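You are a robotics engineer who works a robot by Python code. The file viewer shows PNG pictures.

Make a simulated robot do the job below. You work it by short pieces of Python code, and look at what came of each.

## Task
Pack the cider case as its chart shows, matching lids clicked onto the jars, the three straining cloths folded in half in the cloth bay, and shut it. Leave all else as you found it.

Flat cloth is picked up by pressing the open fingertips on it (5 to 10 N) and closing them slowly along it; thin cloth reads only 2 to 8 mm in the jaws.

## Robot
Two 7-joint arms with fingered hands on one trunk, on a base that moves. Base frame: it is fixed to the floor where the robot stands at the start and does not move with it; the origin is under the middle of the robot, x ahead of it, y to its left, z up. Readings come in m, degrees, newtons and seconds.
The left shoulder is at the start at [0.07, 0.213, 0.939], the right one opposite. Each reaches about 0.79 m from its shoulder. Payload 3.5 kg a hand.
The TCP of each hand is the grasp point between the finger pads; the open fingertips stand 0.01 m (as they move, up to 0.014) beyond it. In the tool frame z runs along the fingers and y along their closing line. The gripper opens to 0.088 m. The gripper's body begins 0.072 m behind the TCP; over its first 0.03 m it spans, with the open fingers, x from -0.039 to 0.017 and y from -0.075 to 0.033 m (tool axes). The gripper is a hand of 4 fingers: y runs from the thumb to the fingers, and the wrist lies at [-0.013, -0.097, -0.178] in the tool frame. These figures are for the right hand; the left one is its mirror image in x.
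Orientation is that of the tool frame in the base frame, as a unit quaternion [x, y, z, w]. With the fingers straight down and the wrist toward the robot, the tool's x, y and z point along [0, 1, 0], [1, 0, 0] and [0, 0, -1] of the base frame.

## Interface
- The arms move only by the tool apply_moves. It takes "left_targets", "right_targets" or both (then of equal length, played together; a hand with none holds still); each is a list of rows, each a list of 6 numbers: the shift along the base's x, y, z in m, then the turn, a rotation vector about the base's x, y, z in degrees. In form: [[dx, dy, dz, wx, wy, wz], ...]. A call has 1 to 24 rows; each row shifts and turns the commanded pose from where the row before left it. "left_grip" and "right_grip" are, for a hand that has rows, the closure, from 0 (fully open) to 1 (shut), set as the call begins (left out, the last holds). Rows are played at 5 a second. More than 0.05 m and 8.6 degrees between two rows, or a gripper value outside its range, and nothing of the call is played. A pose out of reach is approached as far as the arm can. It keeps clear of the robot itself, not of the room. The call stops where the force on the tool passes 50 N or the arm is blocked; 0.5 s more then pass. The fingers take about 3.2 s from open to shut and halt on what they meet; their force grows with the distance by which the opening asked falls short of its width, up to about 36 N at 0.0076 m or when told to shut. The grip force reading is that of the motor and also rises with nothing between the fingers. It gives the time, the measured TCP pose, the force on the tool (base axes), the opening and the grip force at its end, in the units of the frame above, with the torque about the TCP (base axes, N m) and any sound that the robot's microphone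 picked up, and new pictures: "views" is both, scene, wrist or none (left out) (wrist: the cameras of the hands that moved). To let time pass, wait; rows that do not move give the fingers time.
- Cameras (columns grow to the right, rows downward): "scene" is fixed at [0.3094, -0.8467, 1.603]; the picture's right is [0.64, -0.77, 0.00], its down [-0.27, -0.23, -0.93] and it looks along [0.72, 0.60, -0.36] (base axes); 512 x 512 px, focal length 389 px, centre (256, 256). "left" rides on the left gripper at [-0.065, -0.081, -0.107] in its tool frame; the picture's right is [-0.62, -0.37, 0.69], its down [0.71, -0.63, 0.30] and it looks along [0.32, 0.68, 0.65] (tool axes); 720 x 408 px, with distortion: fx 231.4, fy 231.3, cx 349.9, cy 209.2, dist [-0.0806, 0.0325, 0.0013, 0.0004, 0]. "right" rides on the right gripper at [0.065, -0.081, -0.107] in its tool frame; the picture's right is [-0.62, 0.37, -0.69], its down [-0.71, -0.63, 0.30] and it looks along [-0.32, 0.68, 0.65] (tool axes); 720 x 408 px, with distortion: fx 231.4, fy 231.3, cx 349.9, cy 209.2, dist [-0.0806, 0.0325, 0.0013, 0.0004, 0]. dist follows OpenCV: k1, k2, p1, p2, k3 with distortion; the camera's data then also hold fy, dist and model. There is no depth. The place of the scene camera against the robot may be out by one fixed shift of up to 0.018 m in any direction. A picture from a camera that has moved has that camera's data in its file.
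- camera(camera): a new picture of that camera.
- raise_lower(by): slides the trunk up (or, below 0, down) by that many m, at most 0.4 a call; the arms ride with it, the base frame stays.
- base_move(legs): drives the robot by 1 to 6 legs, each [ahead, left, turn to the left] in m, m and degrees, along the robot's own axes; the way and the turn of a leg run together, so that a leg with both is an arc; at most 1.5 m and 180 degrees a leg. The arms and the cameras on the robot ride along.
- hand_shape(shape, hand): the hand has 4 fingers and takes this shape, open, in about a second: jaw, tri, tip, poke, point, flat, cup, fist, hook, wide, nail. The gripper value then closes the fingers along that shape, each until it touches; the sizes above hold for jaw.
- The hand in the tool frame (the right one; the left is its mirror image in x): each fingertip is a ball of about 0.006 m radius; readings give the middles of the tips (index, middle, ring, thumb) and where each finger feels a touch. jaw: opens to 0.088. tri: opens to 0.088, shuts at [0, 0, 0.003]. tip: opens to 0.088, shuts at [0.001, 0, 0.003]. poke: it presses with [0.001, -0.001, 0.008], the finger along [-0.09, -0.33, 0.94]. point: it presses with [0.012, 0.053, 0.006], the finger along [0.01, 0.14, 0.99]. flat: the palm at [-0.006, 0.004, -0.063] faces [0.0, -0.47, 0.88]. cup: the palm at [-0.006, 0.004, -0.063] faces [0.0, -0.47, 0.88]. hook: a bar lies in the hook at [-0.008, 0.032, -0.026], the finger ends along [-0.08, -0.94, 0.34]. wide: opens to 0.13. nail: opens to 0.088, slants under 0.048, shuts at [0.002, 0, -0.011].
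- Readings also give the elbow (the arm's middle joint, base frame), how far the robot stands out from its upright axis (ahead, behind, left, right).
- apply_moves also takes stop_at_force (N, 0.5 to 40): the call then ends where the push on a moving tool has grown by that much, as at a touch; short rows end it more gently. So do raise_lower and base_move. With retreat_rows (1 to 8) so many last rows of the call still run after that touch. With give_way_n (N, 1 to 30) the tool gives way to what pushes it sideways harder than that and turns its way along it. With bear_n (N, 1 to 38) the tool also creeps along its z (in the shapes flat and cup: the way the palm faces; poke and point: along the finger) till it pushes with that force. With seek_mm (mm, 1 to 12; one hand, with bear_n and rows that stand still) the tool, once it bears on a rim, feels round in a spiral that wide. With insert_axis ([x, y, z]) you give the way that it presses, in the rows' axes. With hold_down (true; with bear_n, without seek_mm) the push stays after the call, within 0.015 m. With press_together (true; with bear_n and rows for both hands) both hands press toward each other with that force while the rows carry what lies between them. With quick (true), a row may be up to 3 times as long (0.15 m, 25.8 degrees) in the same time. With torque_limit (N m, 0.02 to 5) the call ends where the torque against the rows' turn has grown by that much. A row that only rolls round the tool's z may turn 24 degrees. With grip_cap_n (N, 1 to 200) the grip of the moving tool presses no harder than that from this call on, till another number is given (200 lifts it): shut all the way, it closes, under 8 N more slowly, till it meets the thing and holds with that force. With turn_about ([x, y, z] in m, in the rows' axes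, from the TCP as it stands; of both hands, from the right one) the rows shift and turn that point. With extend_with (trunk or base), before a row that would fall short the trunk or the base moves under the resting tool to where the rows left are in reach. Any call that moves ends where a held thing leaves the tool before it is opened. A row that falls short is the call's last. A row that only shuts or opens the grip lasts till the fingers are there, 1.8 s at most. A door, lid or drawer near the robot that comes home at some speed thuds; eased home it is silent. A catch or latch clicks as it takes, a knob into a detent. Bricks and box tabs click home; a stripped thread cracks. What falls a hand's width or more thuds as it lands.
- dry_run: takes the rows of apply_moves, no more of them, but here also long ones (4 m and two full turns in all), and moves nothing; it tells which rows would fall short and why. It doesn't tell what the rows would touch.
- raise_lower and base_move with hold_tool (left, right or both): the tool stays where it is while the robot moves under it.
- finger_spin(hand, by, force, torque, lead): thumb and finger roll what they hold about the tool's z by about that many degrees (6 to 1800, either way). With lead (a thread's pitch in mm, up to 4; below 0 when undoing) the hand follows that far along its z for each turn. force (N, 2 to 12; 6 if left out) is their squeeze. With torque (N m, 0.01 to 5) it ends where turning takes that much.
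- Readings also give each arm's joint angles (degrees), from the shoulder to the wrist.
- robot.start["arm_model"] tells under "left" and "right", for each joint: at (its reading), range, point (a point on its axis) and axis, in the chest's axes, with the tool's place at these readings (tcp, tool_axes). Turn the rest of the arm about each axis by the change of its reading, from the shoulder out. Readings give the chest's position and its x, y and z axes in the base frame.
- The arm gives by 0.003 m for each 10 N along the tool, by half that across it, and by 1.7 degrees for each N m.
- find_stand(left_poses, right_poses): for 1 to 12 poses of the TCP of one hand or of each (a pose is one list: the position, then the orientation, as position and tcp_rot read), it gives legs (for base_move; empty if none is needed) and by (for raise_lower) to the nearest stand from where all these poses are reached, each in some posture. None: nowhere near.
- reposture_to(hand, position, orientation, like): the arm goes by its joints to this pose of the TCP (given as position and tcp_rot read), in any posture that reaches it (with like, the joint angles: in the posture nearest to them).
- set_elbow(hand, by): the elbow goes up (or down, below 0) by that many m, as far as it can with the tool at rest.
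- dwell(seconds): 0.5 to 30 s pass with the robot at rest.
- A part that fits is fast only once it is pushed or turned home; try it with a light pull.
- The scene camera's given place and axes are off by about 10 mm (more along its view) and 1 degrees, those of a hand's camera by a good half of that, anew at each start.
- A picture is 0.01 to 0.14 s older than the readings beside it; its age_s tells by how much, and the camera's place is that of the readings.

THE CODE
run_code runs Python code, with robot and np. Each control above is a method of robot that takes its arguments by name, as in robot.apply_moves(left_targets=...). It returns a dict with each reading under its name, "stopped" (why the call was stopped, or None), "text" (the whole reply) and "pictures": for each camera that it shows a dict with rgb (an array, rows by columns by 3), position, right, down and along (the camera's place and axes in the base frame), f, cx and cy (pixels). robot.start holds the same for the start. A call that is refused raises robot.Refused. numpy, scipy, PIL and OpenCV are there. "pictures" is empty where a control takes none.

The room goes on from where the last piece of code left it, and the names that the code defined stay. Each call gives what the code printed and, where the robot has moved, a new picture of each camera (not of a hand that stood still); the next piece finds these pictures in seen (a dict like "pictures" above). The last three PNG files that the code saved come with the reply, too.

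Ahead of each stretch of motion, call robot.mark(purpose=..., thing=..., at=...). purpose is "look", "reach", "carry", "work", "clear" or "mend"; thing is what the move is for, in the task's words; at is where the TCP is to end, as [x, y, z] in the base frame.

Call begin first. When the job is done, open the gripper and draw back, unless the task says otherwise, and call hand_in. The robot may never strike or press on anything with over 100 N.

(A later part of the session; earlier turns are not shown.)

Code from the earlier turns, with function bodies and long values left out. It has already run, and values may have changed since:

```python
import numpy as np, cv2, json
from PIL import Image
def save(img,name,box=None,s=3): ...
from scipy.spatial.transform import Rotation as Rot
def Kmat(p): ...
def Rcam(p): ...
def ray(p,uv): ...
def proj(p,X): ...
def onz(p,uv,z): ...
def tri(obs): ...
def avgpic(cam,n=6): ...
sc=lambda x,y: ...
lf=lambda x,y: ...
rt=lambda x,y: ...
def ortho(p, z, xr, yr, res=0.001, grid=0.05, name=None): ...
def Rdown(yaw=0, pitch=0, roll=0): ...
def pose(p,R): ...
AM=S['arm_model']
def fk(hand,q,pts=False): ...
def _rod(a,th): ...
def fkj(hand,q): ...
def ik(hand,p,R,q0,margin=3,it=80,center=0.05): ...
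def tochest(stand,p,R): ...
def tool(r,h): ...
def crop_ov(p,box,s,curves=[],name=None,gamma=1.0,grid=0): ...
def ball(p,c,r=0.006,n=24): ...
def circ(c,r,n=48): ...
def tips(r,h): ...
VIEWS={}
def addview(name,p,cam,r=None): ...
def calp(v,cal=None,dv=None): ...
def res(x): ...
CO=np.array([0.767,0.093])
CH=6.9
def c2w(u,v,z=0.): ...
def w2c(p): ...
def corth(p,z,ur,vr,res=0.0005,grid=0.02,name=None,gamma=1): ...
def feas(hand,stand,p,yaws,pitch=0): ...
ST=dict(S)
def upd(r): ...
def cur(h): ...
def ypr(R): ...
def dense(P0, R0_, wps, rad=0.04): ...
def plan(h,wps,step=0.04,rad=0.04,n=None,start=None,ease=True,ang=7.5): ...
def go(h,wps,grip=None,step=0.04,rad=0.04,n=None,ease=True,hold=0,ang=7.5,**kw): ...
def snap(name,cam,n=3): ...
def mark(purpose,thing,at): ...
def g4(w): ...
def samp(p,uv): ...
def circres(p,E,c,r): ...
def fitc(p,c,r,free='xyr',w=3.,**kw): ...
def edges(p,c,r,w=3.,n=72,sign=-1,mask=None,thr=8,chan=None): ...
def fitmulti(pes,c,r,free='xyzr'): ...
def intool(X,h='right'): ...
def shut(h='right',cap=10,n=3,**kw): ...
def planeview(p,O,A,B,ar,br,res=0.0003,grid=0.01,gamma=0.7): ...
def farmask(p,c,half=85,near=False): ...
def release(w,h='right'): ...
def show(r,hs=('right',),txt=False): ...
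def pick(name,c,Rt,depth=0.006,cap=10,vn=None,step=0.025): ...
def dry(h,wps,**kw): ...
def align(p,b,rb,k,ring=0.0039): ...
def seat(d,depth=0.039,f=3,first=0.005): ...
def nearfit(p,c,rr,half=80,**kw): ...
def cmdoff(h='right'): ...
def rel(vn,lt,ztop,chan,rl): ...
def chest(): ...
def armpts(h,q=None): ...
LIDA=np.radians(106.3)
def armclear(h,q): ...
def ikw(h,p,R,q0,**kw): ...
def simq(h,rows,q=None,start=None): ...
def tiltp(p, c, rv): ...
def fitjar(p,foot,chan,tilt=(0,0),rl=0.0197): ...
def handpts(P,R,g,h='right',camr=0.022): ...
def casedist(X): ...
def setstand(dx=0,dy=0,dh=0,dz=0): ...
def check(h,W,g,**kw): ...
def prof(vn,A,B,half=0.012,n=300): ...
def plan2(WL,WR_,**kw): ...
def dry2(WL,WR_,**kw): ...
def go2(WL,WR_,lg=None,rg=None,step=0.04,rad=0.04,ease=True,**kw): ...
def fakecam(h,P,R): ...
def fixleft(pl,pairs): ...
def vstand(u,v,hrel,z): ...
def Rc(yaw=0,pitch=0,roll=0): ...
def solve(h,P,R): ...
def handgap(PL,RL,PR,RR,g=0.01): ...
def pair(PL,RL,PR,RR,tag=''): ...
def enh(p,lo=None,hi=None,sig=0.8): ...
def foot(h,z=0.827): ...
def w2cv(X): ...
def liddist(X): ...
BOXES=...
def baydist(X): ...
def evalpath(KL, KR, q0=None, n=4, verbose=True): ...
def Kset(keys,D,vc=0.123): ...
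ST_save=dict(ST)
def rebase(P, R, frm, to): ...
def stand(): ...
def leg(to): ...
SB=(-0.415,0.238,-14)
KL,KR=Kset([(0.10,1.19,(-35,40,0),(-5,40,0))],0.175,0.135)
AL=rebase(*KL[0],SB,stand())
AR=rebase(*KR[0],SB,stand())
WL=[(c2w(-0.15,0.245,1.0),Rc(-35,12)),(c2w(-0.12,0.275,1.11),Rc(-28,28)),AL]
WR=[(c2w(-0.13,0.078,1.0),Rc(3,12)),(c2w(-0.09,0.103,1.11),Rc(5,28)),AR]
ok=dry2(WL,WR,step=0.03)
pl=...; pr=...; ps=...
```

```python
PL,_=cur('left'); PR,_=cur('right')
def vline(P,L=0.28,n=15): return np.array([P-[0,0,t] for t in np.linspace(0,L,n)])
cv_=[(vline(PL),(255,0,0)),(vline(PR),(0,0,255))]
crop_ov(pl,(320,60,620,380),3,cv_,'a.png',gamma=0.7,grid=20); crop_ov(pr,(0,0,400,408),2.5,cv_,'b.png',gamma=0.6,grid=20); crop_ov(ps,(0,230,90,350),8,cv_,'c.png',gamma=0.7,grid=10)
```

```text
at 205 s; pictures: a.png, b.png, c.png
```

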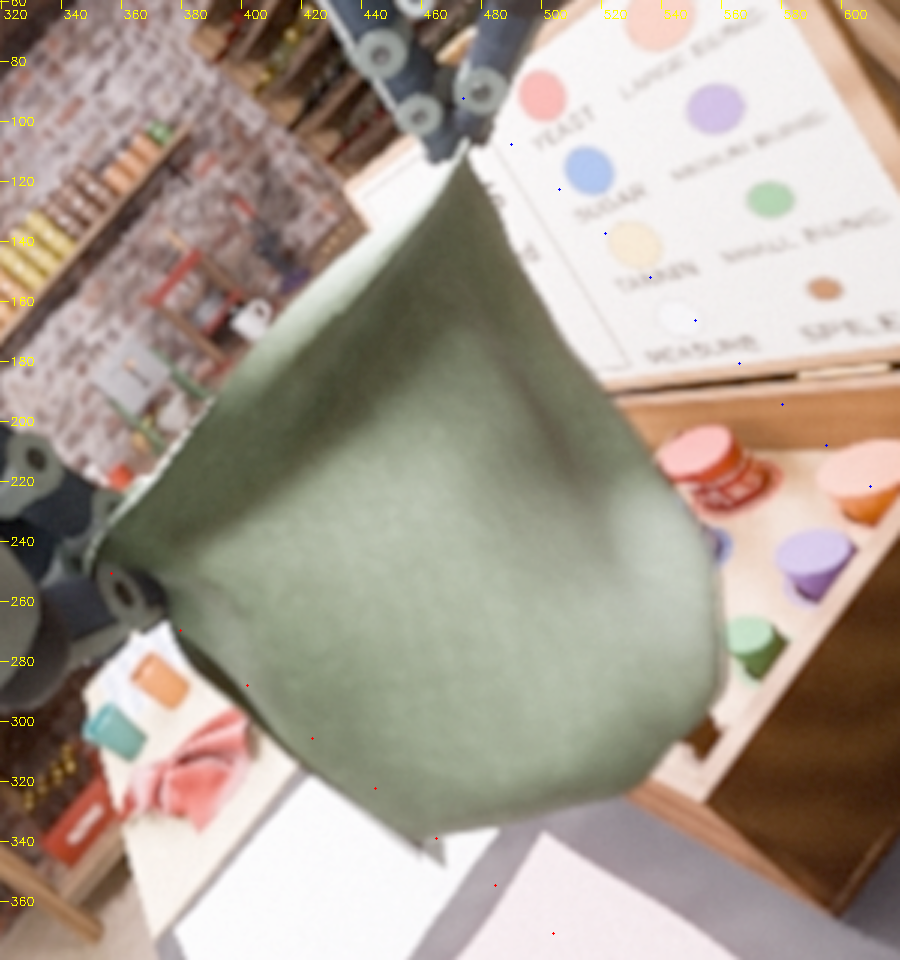

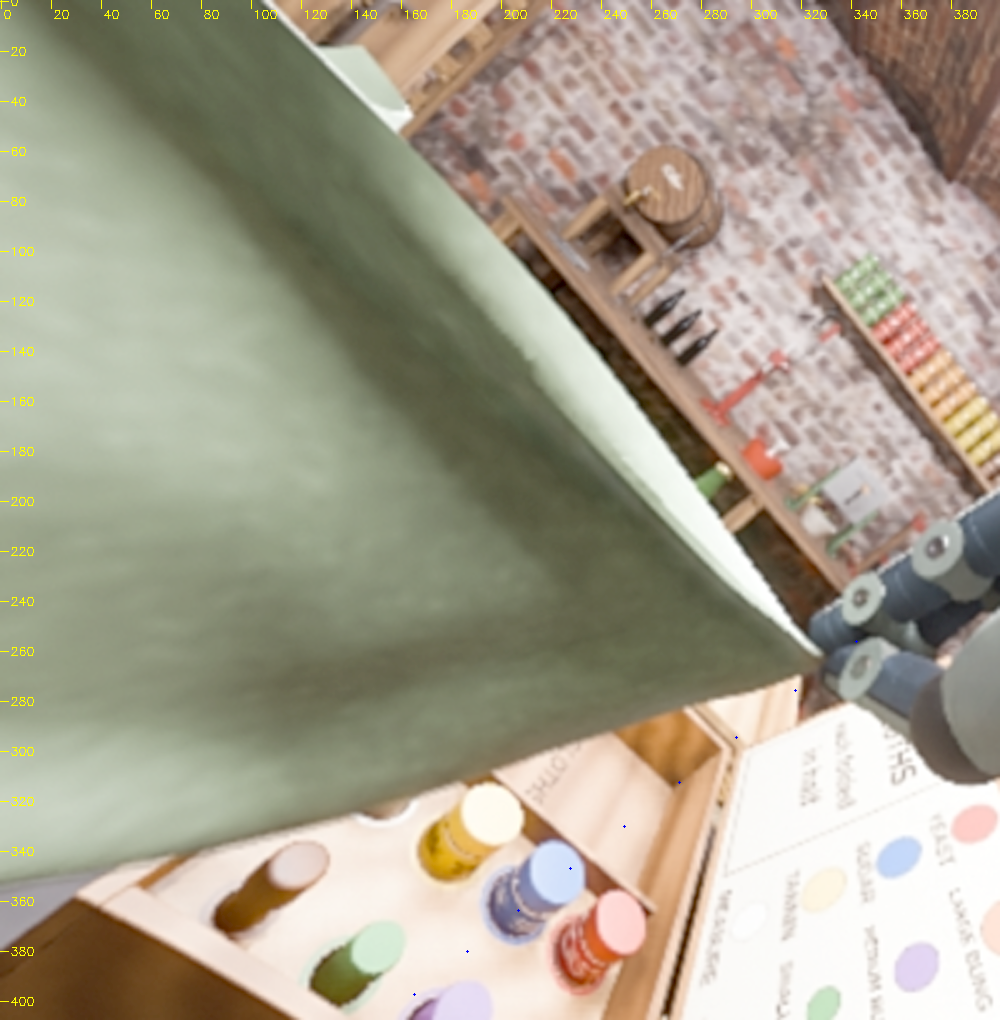

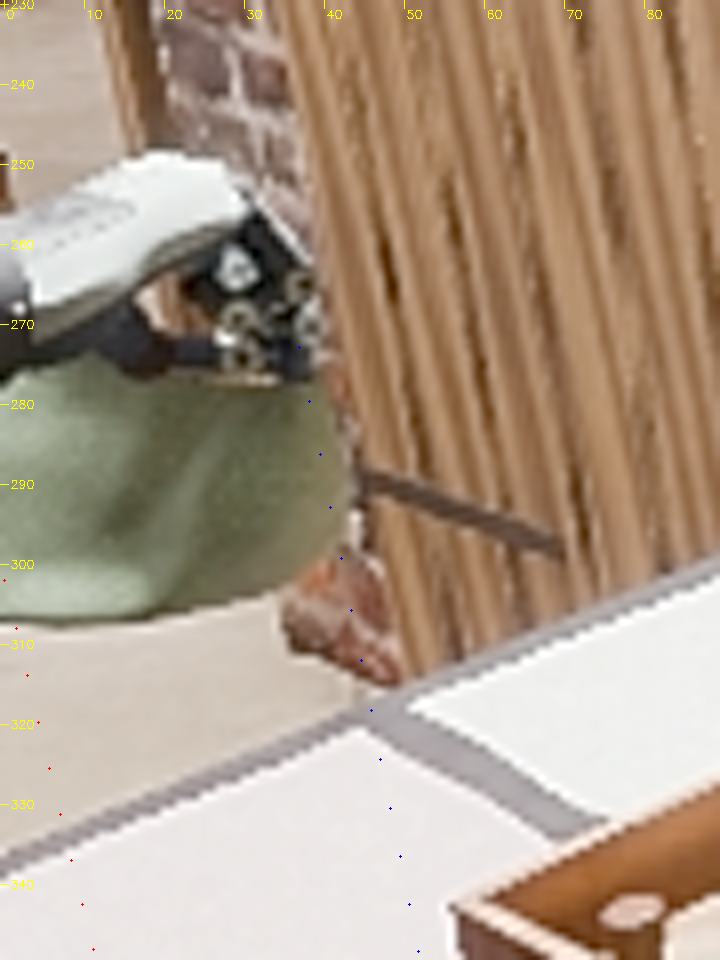

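```python
print('left tcp in right cam',proj(pr,PL),proj(pr,tips(ST,'left')))
for nm,p,uv in (('corner l',pl,(467,347)),('tab r',pr,(163,45)),('foldR l',pl,(557,290)),('fold mid l',pl,(530,322))):
    o,v=ray(p,uv)
    print(nm,[ (np.round(w2c(o+v*t),3).tolist(),round(float(np.linalg.norm(o+v*t-PL)),3),round(float(np.linalg.norm(o+v*t-PR)),3)) for t in (0.15,0.18,0.21,0.24,0.27,0.3)])
print(list(VIEWS.keys()))
ims=[]
for n,box in (('r61',(200,120,360,280)),('r62',(220,80,380,240)),('r63',(220,80,380,240)),('r64',(180,60,340,220))):
    ims.append(crop_ov(calp(n),box,3.5,[],gamma=1.6))
Image.fromarray(np.vstack([np.hstack(ims[:2]),np.hstack(ims[2:])])).save('a.png')
e=crop_ov(enh(calp('r61')),(0,60,360,408),3,[],'b.png')
e=crop_ov(enh(calp('l61')),(350,20,720,380),3,[],'c.png')
```

```text
left tcp in right cam [[ -74.2221 -144.6413]] [[   -28.558     -87.0238]
 [  -341.2974   -346.7177]
 [ -9312.4469 -13338.5533]
 [  -182.9978   -196.122 ]]
corner l [([-0.137, 0.332, 1.12], 0.08, 0.2), ([-0.115, 0.334, 1.1], 0.092, 0.202), ([-0.093, 0.336, 1.079], 0.111, 0.209), ([-0.071, 0.338, 1.059], 0.134, 0.22), ([-0.048, 0.34, 1.039], 0.159, 0.234), ([-0.026, 0.341, 1.019], 0.186, 0.251)]
tab r [([-0.077, 0.298, 1.196], 0.041, 0.138), ([-0.053, 0.315, 1.191], 0.048, 0.155), ([-0.029, 0.333, 1.186], 0.069, 0.175), ([-0.006, 0.351, 1.182], 0.095, 0.198), ([0.018, 0.369, 1.177], 0.123, 0.223), ([0.042, 0.387, 1.172], 0.151, 0.248)]
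foldR l [([-0.151, 0.283, 1.113], 0.105, 0.17), ([-0.132, 0.275, 1.091], 0.119, 0.166), ([-0.113, 0.267, 1.07], 0.137, 0.168), ([-0.093, 0.259, 1.048], 0.159, 0.175), ([-0.074, 0.251, 1.027], 0.184, 0.187), ([-0.055, 0.243, 1.005], 0.21, 0.202)]
fold mid l [([-0.148, 0.303, 1.111], 0.098, 0.184), ([-0.128, 0.298, 1.089], 0.111, 0.183), ([-0.108, 0.294, 1.066], 0.129, 0.187), ([-0.088, 0.29, 1.044], 0.151, 0.196), ([-0.068, 0.286, 1.022], 0.176, 0.209), ([-0.048, 0.282, 1.0], 0.202, 0.225)]
['s0', 'l0', 'r0', 'r1', 's1', 'l1', 'r2', 'r3', 'r4', 'l4', 's4', 'r5', 'l5', 's5', 'r6', 'r7', 'r8', 'r9', 'r10', 'r11', 'r12', 'r13', 'r14', 'r15', 'r16', 'r17', 'r18', 'r19', 'r20', 'r21', 'r22', 'r23', 'r24', 'r25', 'r26', 'r27', 'r28', 'r29', 'r30', 'r31', 'r32', 'r33', 'r34', 'r35', 'r36', 'r37', 'r38', 'r39', 'r40', 'r41', 'r42', 'r43', 'l43', 'r44', 'r45', 'r46', 'r47', 'r48', 'r49', 'r50', 'r51', 'r52', 'l52', 'r53', 'l53', 'r54', 'l54', 'r55', 'l55', 'r56', 'l56', 's56', 'r57', 'l57', 's57', 'r58', 'l58', 's58', 'r59', 'l59', 's59', 'r60', 'l60', 'l61', 'r61', 'l62', 'r62', 'l63', 'r63', 'l64', 'r64', 'l65', 'r65', 's65']
at 205 s; pictures: a.png, b.png, c.png
```

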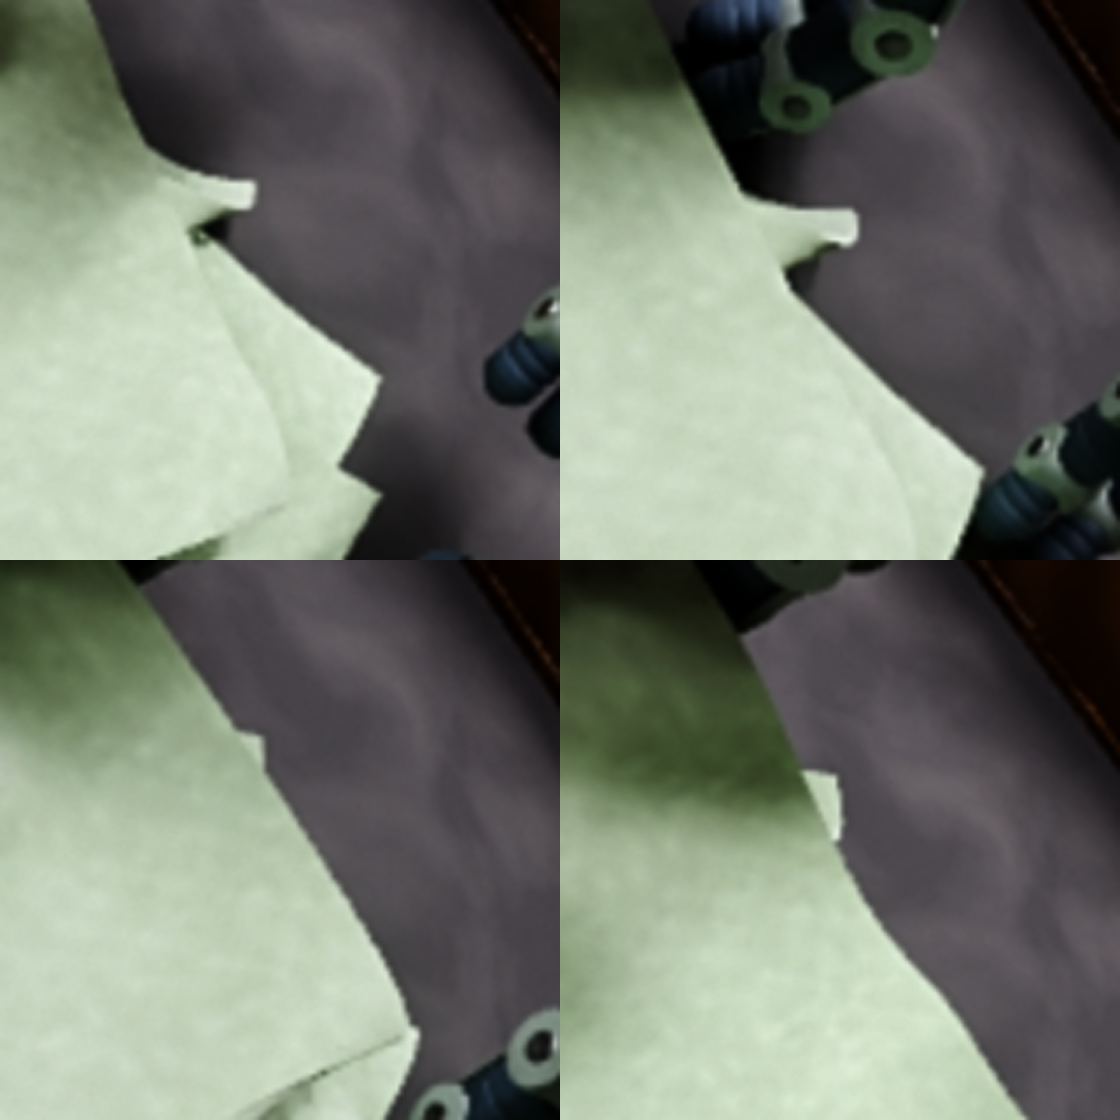

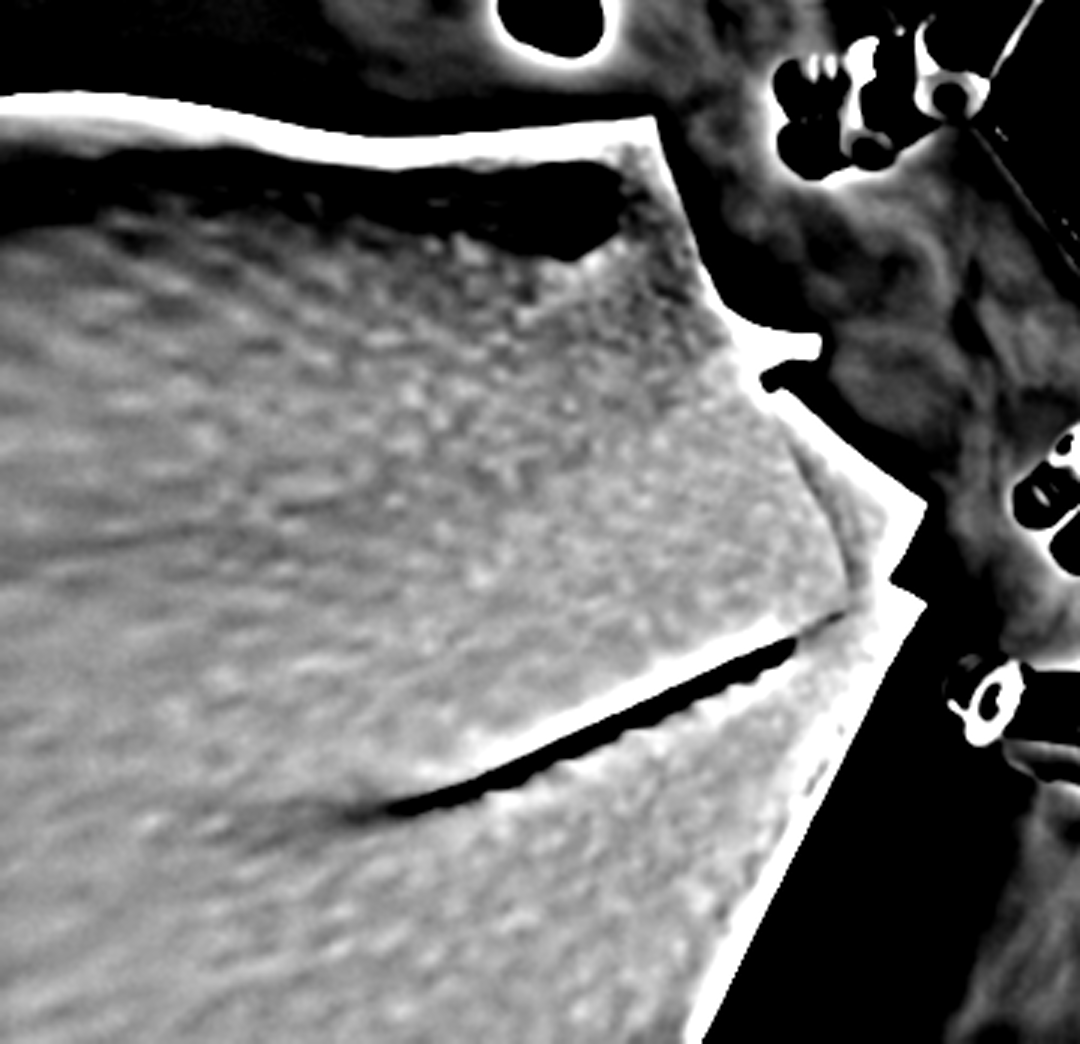

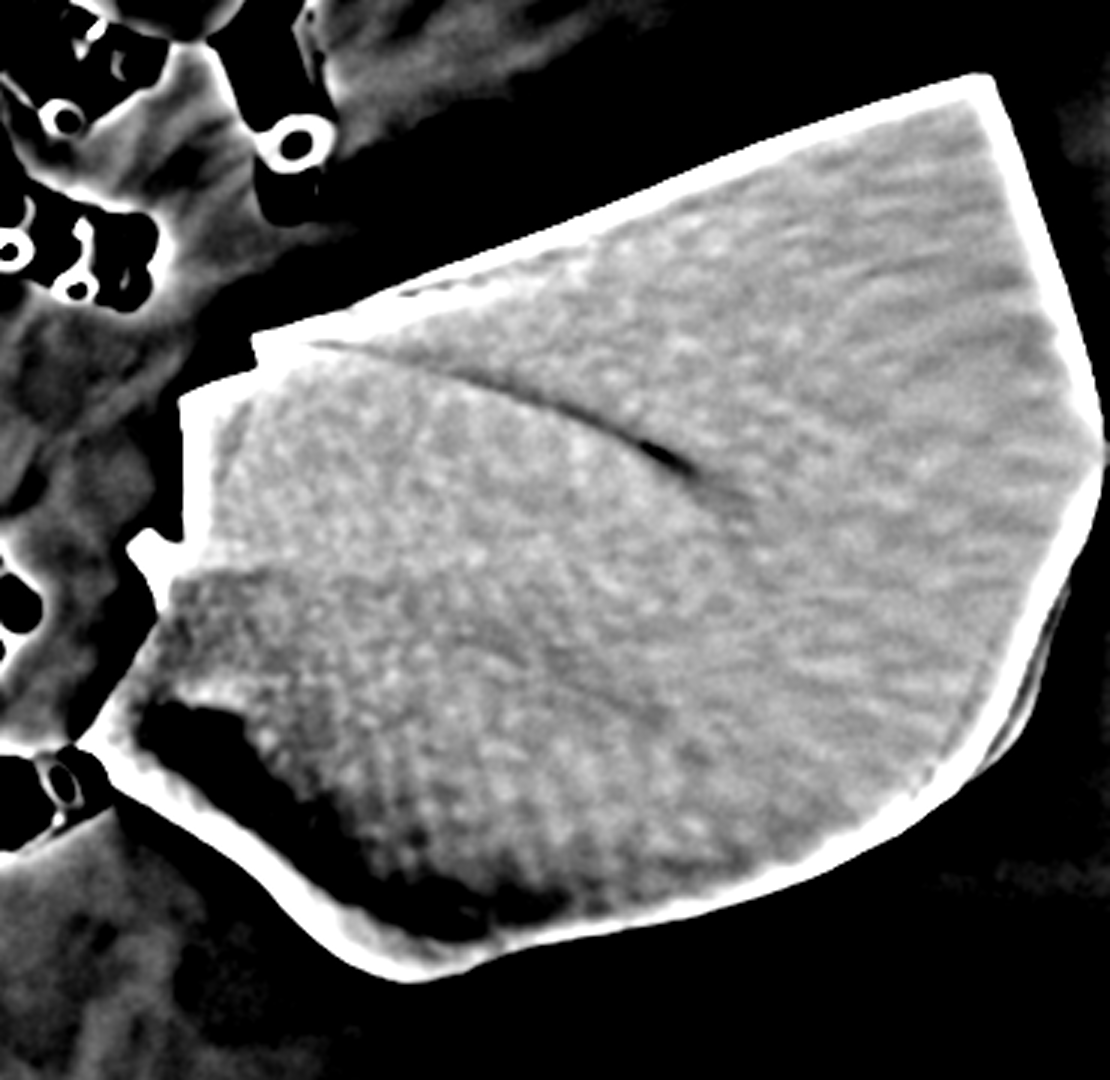

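```python
edgeL=np.array([(474,112),(483,130),(493,152),(505,173),(520,192),(535,212),(548,232),(557,248),(560,270),(559,290),(548,303),(530,322),(500,330),(462,338)],float)
edgeR=np.array([(322,268),(280,280),(240,290),(200,305),(160,318),(120,330),(80,339),(40,346),(0,351)],float)
def dens(E,n=40): 
    return np.vstack([np.linspace(E[i],E[i+1],n,endpoint=False) for i in range(len(E)-1)])
EL=dens(edgeL,20); rl=[ray(pl,u) for u in EL]
for uv in edgeR:
    o,v=ray(pr,uv); best=None
    for (o2,v2),u2 in zip(rl,EL):
        n=np.cross(v,v2); d=abs((o2-o)@n)/np.linalg.norm(n)
        if best is None or d<best[0]: best=(d,u2)
    X,res=tri([(pr,uv),(pl,best[1])]); print(uv,best[1].round(),np.round(w2c(X),3),round(best[0],4),round(np.linalg.norm(X-PR),3),proj(ps,X).round())
print(w2c(PL),w2c(PR))
ims=[crop_ov(calp(n),(0,0,720,408),1,[]) for n in ('l56','r56','l57','r57','l58','r58','l59','r59')]
Image.fromarray(np.vstack([np.hstack(ims[i:i+2]) for i in range(0,8,2)])).save('a.png')
ims=[crop_ov(calp(n),(0,0,720,408),1,[]) for n in ('l53','r53','l54','r54','l55','r55')]
Image.fromarray(np.vstack([np.hstack(ims[i:i+2]) for i in range(0,6,2)])).save('b.png')
```

```text
[322. 268.] [478. 119.] [-0.027  0.152  1.163] 0.0004 0.044 [[ 52. 279.]]
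[280. 280.] [492. 149.] [-0.027  0.166  1.132] 0.0003 0.067 [[ 51. 288.]]
[240. 290.] [505. 173.] [-0.037  0.181  1.109] 0.0003 0.086 [[ 46. 295.]]
[200. 305.] [522. 194.] [-0.049  0.194  1.089] 0.0003 0.106 [[ 41. 301.]]
[160. 318.] [536. 214.] [-0.06   0.205  1.073] 0.0002 0.124 [[ 36. 307.]]
[120. 330.] [549. 234.] [-0.068  0.215  1.058] 0.0001 0.142 [[ 32. 312.]]
[ 80. 339.] [557. 249.] [-0.076  0.225  1.051] 0.0 0.153 [[ 28. 314.]]
[ 40. 346.] [559. 290.] [-0.051  0.24   0.999] 0.0003 0.207 [[ 37. 325.]]
[  0. 351.] [559. 290.] [-0.069  0.246  1.017] 0.0029 0.193 [[ 29. 321.]]
[-0.0983  0.3319  1.1897] [-0.0608  0.1611  1.1894]
at 205 s; pictures: a.png, b.png
```

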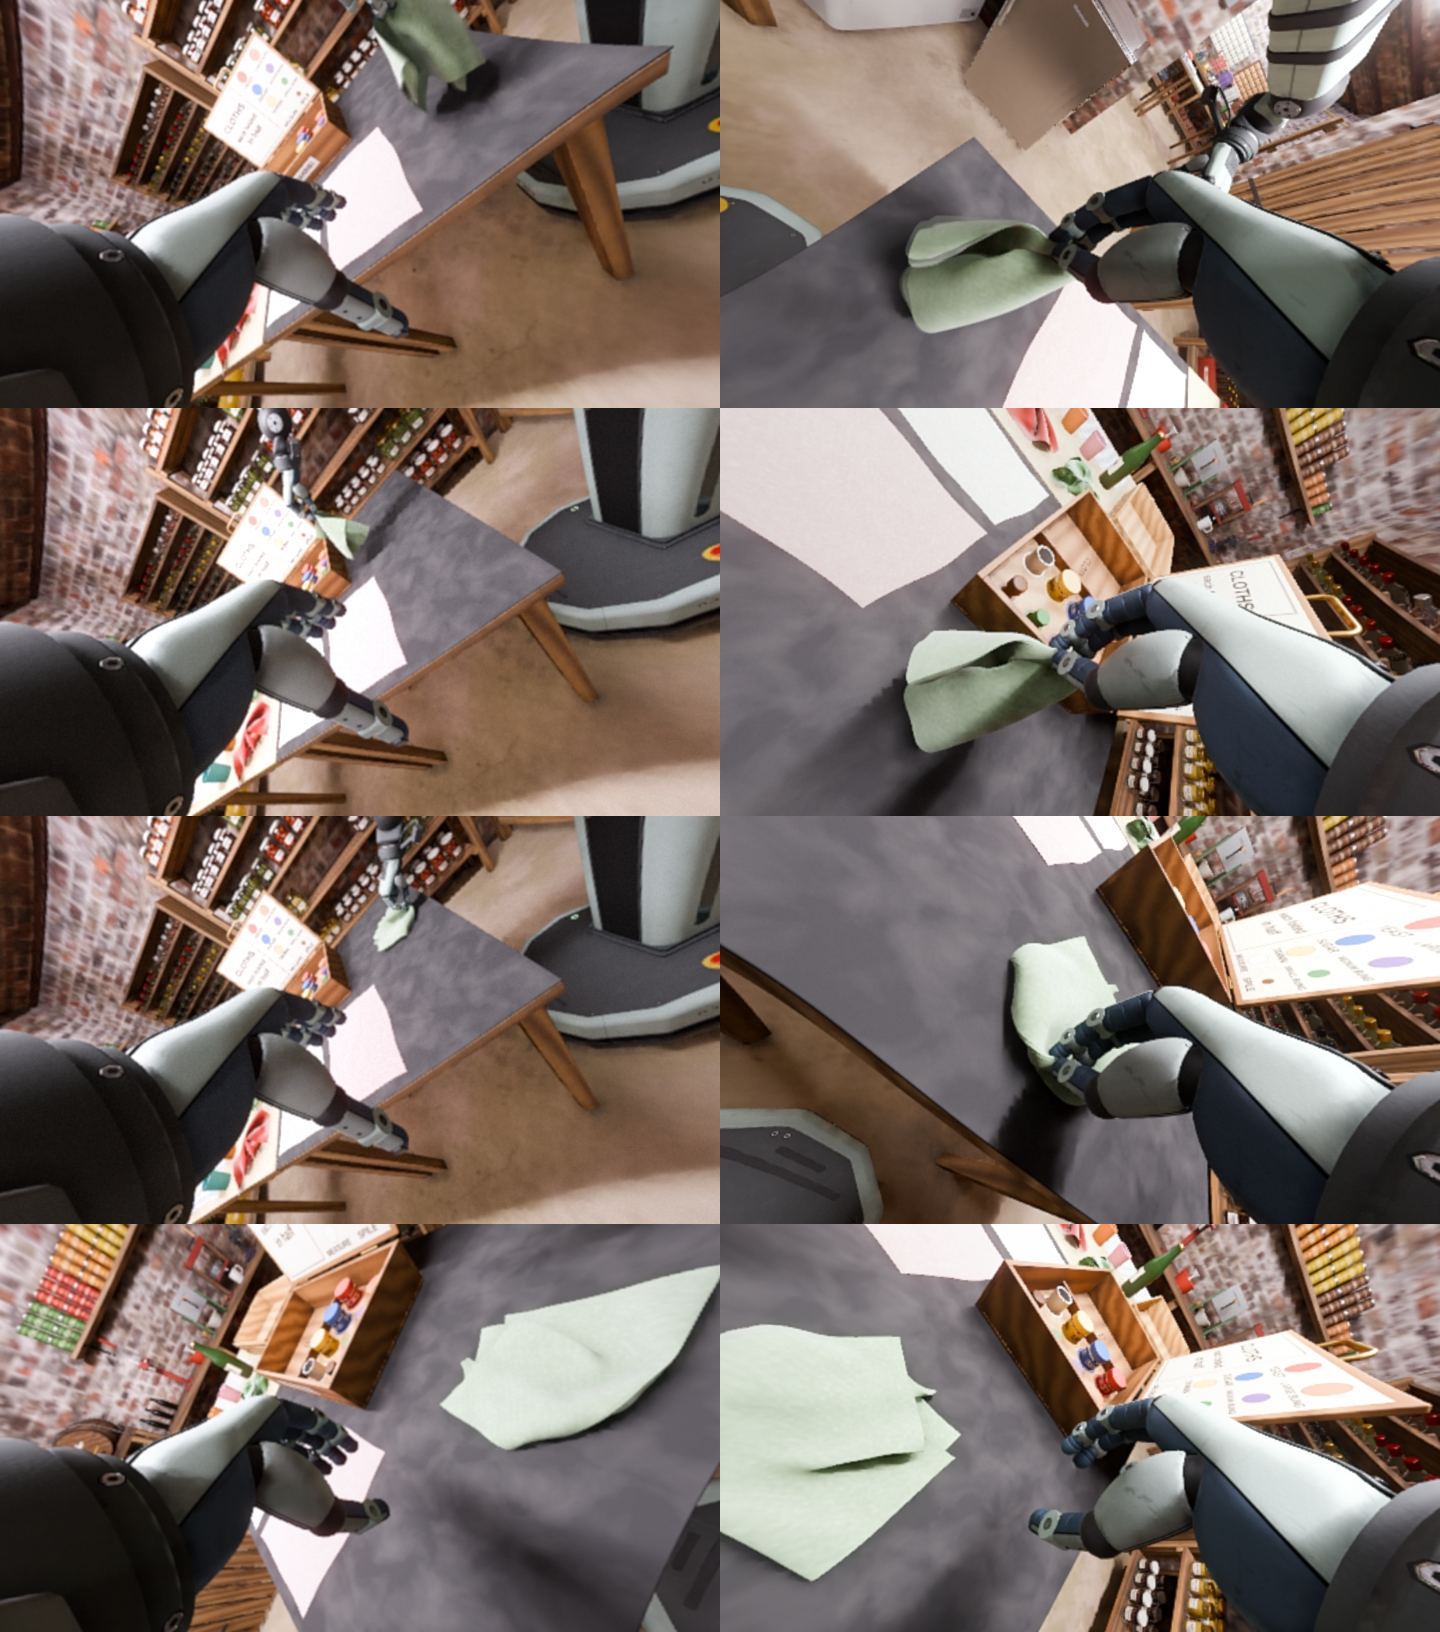

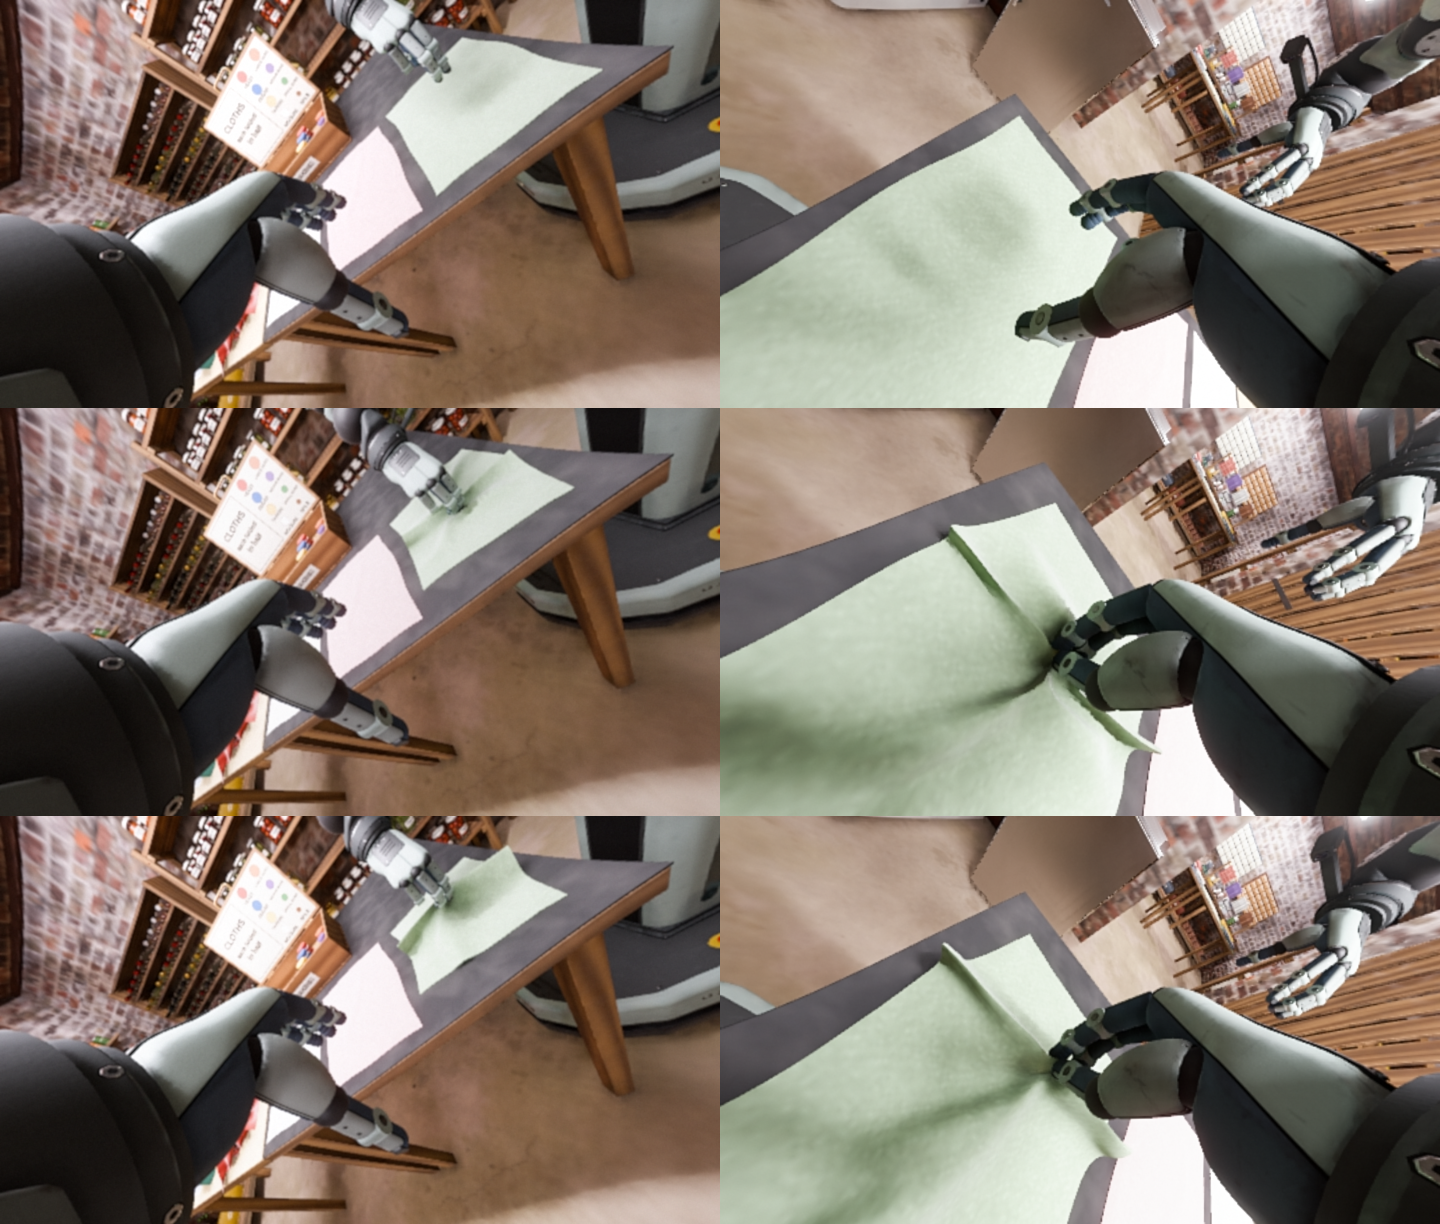

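```python
PL,RL_=cur('left'); PR,RR_=cur('right')
e=(PL-PR)/np.linalg.norm(PL-PR); fw=np.array([e[1],-e[0],0])
up=np.array([0,0,0.11])+fw*0.04
def rowsq(s): return [list(up+s*e*0.004)+[0,0,0],[0.]*6,list(-up)+[0,0,0],list(up)+[0,0,0],[0.]*6,list(-up)+[0,0,0],[0.]*6,[0.]*6]
t=robot.dry_run(left_targets=rowsq(1),right_targets=rowsq(-1))['text']; print(t[:300])
if t.startswith('every row'):
    mark('mend','green straining cloth',PR)
    r=upd(robot.apply_moves(left_targets=rowsq(1),right_targets=rowsq(-1),quick=True)); show(r,('left','right'))
    pl=snap('l66','left'); pr=snap('r66','right')
    ps=snap('s66','scene'); crop_ov(ps,(0,200,200,450),4,[],'a.png')
```

```text
every row is in reach
left fingertips at the last pose, as now bent (base frame): [[0.627, 0.405, 1.187], [0.621, 0.425, 1.185], [0.597, 0.445, 1.23], [0.622, 0.414, 1.183]]
right fingertips at the last pose, as now bent (base frame): [[0.686, 0.247, 1.187], [0.686, 0.232, 1.186], [0.656, 0.211, 1.2
t 206.6 stopped: None | {}
  left [0.6283 0.4139 1.1914] ypr [-15.7  40.1   0.3] F [1.3, -3.2, 0.4] M [0.0, 0.07, -0.04] gap 0.0 gf 24.7 q [143.6, 52.4, 56.0, 136.4, 33.1, 37.4, -37.5] {'left_mean force': [1.1, -3.41, 0.6]}
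  right [0.6874 0.2437 1.1902] ypr [14.5 40.3 -0.1] F [-2.1, 4.8, 0.8] M [0.0, 0.08, -0.06] gap 0.0 gf 25.3 q [143.0, 23.0, 57.5, 125.1, 55.5, 42.9, 0.3] {'right_mean force': [-2.56, 4.27, 0.17]}
at 208 s; pictures: scene, left, a.png
```

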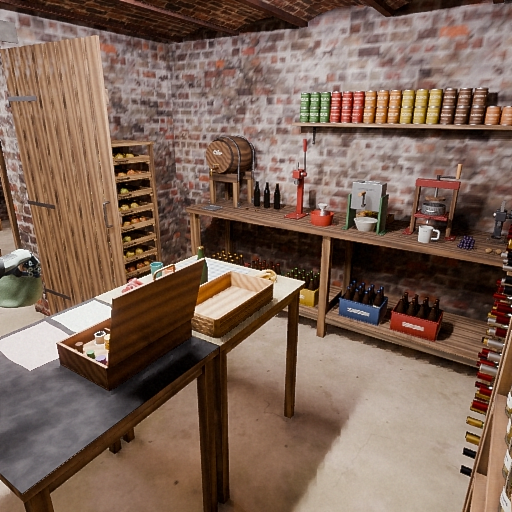

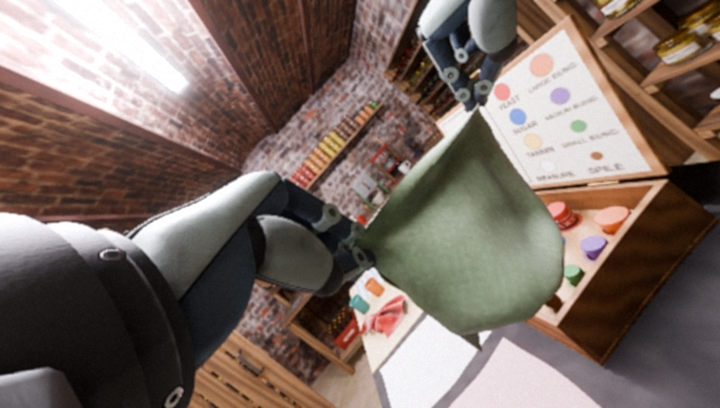

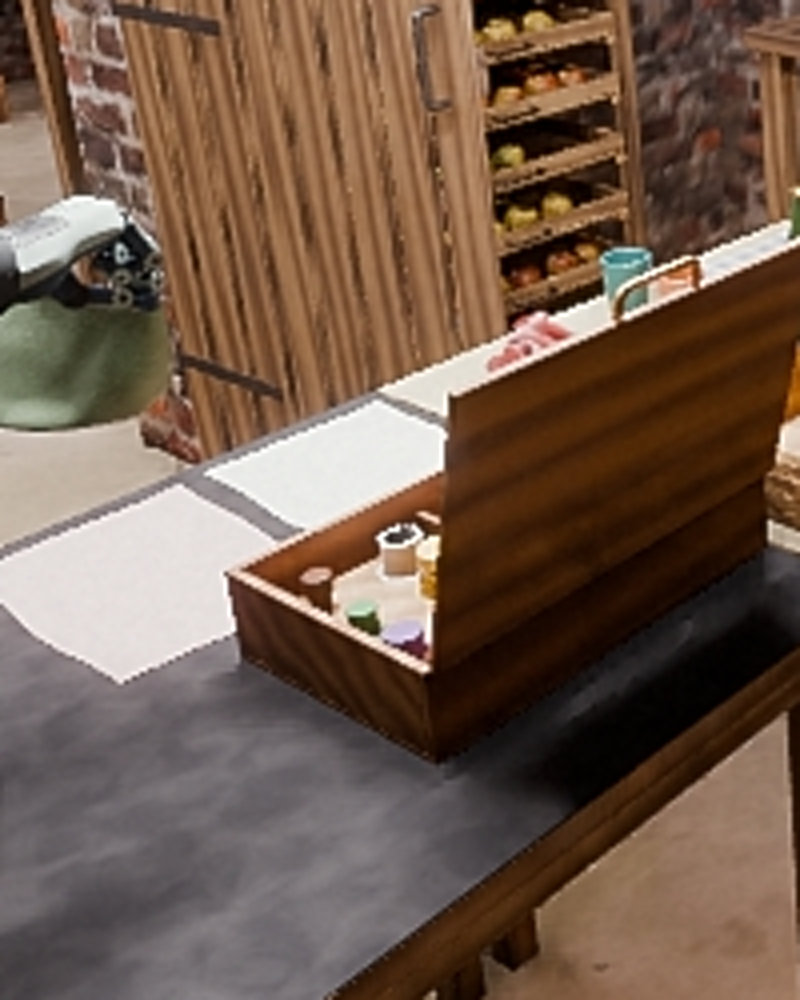

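```python
r=upd(robot.dwell(seconds=0.5)) if False else None
PL,RL_=cur('left'); PR,RR_=cur('right'); print(np.linalg.norm(PL-PR),w2c(PL),w2c(PR))
pl=calp('l66'); pr=calp('r66')
crop_ov(pl,(320,60,620,380),3,[],'a.png',gamma=0.7,grid=20); crop_ov(pr,(0,0,400,408),2.5,[],'b.png',gamma=0.6,grid=20)
ps=snap('s66','scene',8); crop_ov(ps,(0,230,90,350),8,[],'c.png',gamma=0.7,grid=10)
```

```text
0.1801729446948126 [-0.0991  0.3352  1.1914] [-0.0609  0.1592  1.1902]
at 210 s; pictures: a.png, b.png, c.png
```

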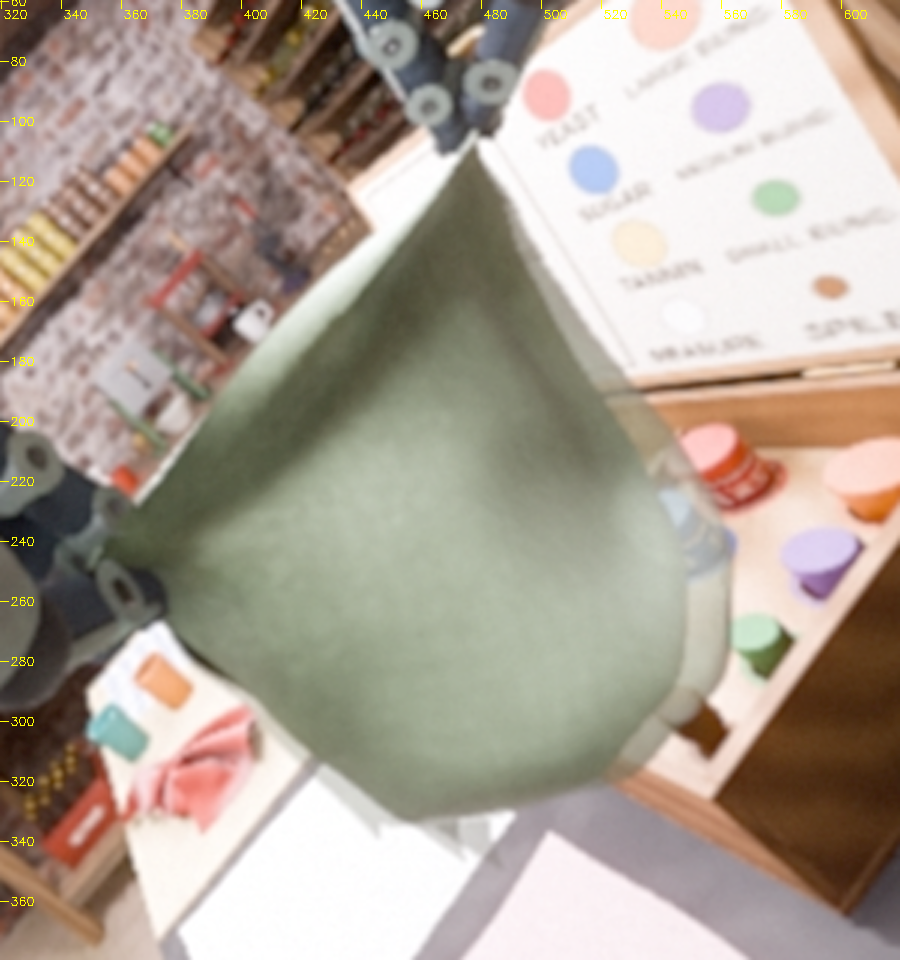

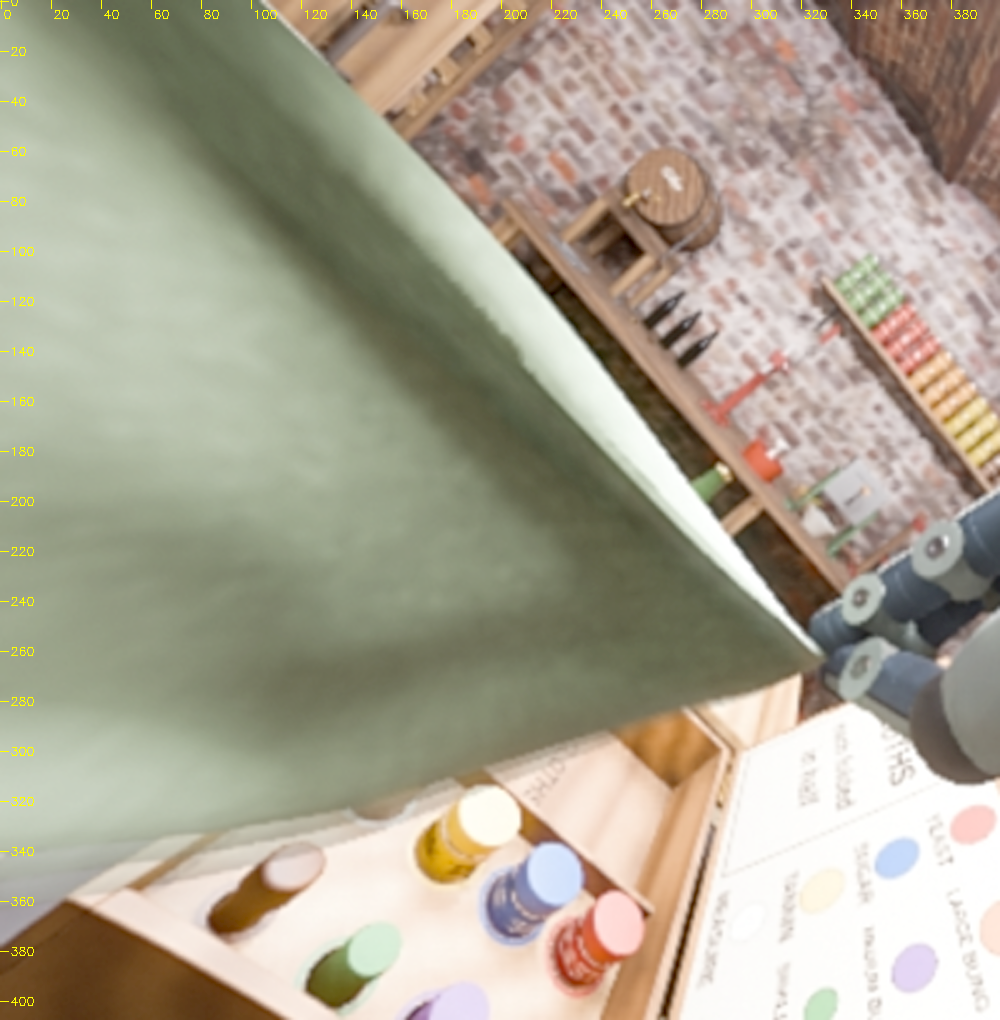

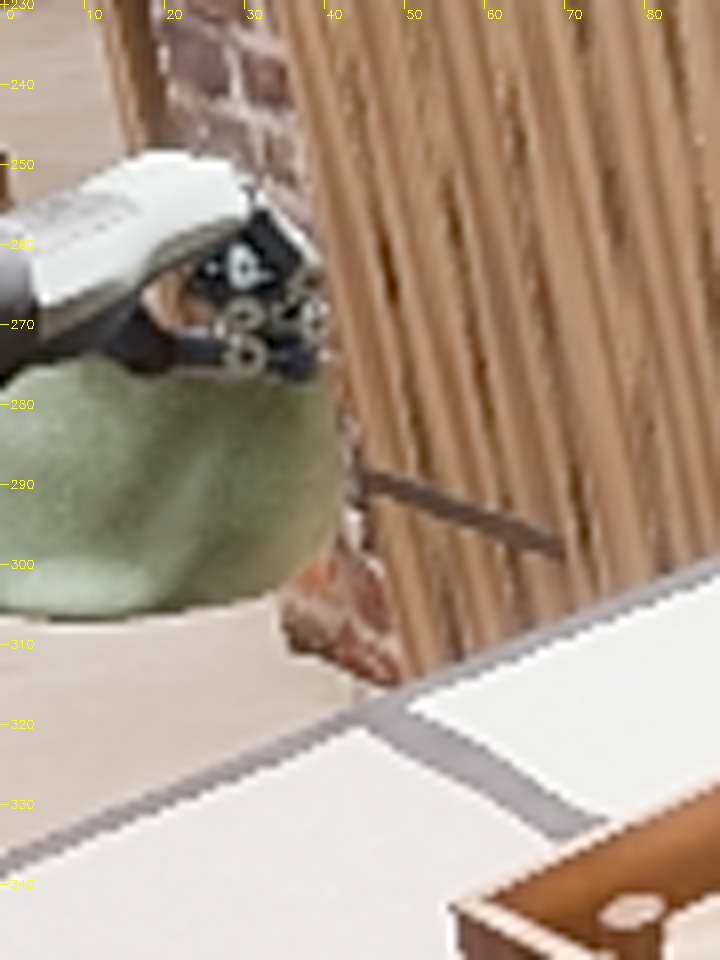

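```python
pl=snap('l66','left'); crop_ov(pl,(320,60,620,380),3,[],'a.png',gamma=0.7,grid=20)
print(w2c(tips(ST,'left').mean(0)),ypr(RL_),ypr(RR_))
PRn=c2w(-0.10,0.15,1.21)
def arcL(a,yaw,pit,rol,rad=0.172,P=PRn): 
    u,v,z=w2c(P); return (c2w(u-0.02*np.cos(np.radians(a)),v+rad*np.cos(np.radians(a)),z-rad*np.sin(np.radians(a))),Rc(yaw,pit,rol))
for fin in [(-10,25,-55),(0,20,-60),(-20,30,-45),(0,30,-60)]:
    WL=[arcL(25,-20,35,-20,P=(PR+PRn)/2),arcL(45,-15,30,-38),arcL(65,*fin)]; WR=[(PRn,Rc(8,45))]
    print(fin,dry2(WL,WR,step=0.03)); print(np.round(evalpath([cur('left')]+WL,[cur('right'),((PR+PRn)/2,RR_),WR[0],WR[0]]),3))
```

```text
[-0.1087  0.3446  1.1981] [-15.6775  40.1259   0.2752] [14.5034 40.3438 -0.1359]
(-10, 25, -55) True
0 [143, 52, 56, 136, 33, 37, -38] [143, 23, 57, 125, 55, 43, 0] [0.0, 8.089, 0.528, 0.398, 0.303, 0.0, 19.395, 0.296, 0.222, 0.277, 0.083]
1 [126, 59, 53, 131, 9, 27, -52] [146, 24, 59, 129, 59, 41, 4] [0.0, 12.964, 0.508, 0.358, 0.241, 0.0, 15.323, 0.31, 0.226, 0.292, 0.098]
2 [113, 56, 53, 129, -6, 23, -51] [149, 23, 58, 135, 64, 46, 13] [0.0, 15.47, 0.478, 0.318, 0.205, 0.0, 9.098, 0.322, 0.234, 0.306, 0.101]
3 [99, 47, 55, 120, -21, 19, -47] [149, 23, 58, 135, 64, 46, 13] [0.0, 24.385, 0.426, 0.264, 0.166, 0.0, 9.098, 0.322, 0.234, 0.306, 0.101]
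[0.    8.089 0.426 0.264 0.166 0.    9.098 0.296 0.222 0.277 0.083]
(0, 20, -60) True
0 [143, 52, 56, 136, 33, 37, -38] [143, 23, 57, 125, 55, 43, 0] [0.0, 8.089, 0.528, 0.398, 0.303, 0.0, 19.395, 0.296, 0.222, 0.277, 0.083]
1 [126, 59, 53, 131, 9, 27, -52] [146, 24, 59, 129, 59, 41, 4] [0.0, 12.964, 0.508, 0.358, 0.241, 0.0, 15.323, 0.31, 0.226, 0.292, 0.098]
2 [113, 56, 53, 129, -6, 23, -51] [149, 23, 58, 135, 64, 46, 13] [0.0, 15.47, 0.478, 0.318, 0.205, 0.0, 9.098, 0.322, 0.234, 0.306, 0.101]
3 [97, 46, 56, 123, -23, 30, -42] [149, 23, 58, 135, 64, 46, 13] [0.0, 20.656, 0.425, 0.265, 0.162, 0.0, 9.098, 0.322, 0.234, 0.306, 0.089]
[0.    8.089 0.425 0.265 0.162 0.    9.098 0.296 0.222 0.277 0.083]
(-20, 30, -45) True
0 [143, 52, 56, 136, 33, 37, -38] [143, 23, 57, 125, 55, 43, 0] [0.0, 8.089, 0.528, 0.398, 0.303, 0.0, 19.395, 0.296, 0.222, 0.277, 0.083]
1 [126, 59, 53, 131, 9, 27, -52] [146, 24, 59, 129, 59, 41, 4] [0.0, 12.964, 0.508, 0.358, 0.241, 0.0, 15.323, 0.31, 0.226, 0.292, 0.098]
2 [113, 56, 53, 129, -6, 23, -51] [149, 23, 58, 135, 64, 46, 13] [0.0, 15.47, 0.478, 0.318, 0.205, 0.0, 9.098, 0.322, 0.234, 0.306, 0.101]
3 [102, 47, 54, 118, -18, 14, -54] [149, 23, 58, 135, 64, 46, 13] [0.0, 25.885, 0.426, 0.263, 0.17, 0.0, 9.098, 0.322, 0.234, 0.306, 0.106]
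[0.    8.089 0.426 0.263 0.17  0.    9.098 0.296 0.222 0.277 0.083]
(0, 30, -60) True
0 [143, 52, 56, 136, 33, 37, -38] [143, 23, 57, 125, 55, 43, 0] [0.0, 8.089, 0.528, 0.398, 0.303, 0.0, 19.395, 0.296, 0.222, 0.277, 0.083]
1 [126, 59, 53, 131, 9, 27, -52] [146, 24, 59, 129, 59, 41, 4] [0.0, 12.964, 0.508, 0.358, 0.241, 0.0, 15.323, 0.31, 0.226, 0.292, 0.098]
2 [113, 56, 53, 129, -6, 23, -51] [149, 23, 58, 135, 64, 46, 13] [0.0, 15.47, 0.478, 0.318, 0.205, 0.0, 9.098, 0.322, 0.234, 0.306, 0.101]
3 [90, 46, 55, 122, -37, 28, -60] [149, 23, 58, 135, 64, 46, 13] [0.0, 21.799, 0.424, 0.266, 0.169, 0.0, 9.098, 0.322, 0.234, 0.306, 0.105]
[0.    8.089 0.424 0.266 0.169 0.    9.098 0.296 0.222 0.277 0.083]
at 210 s; pictures: scene, a.png
```

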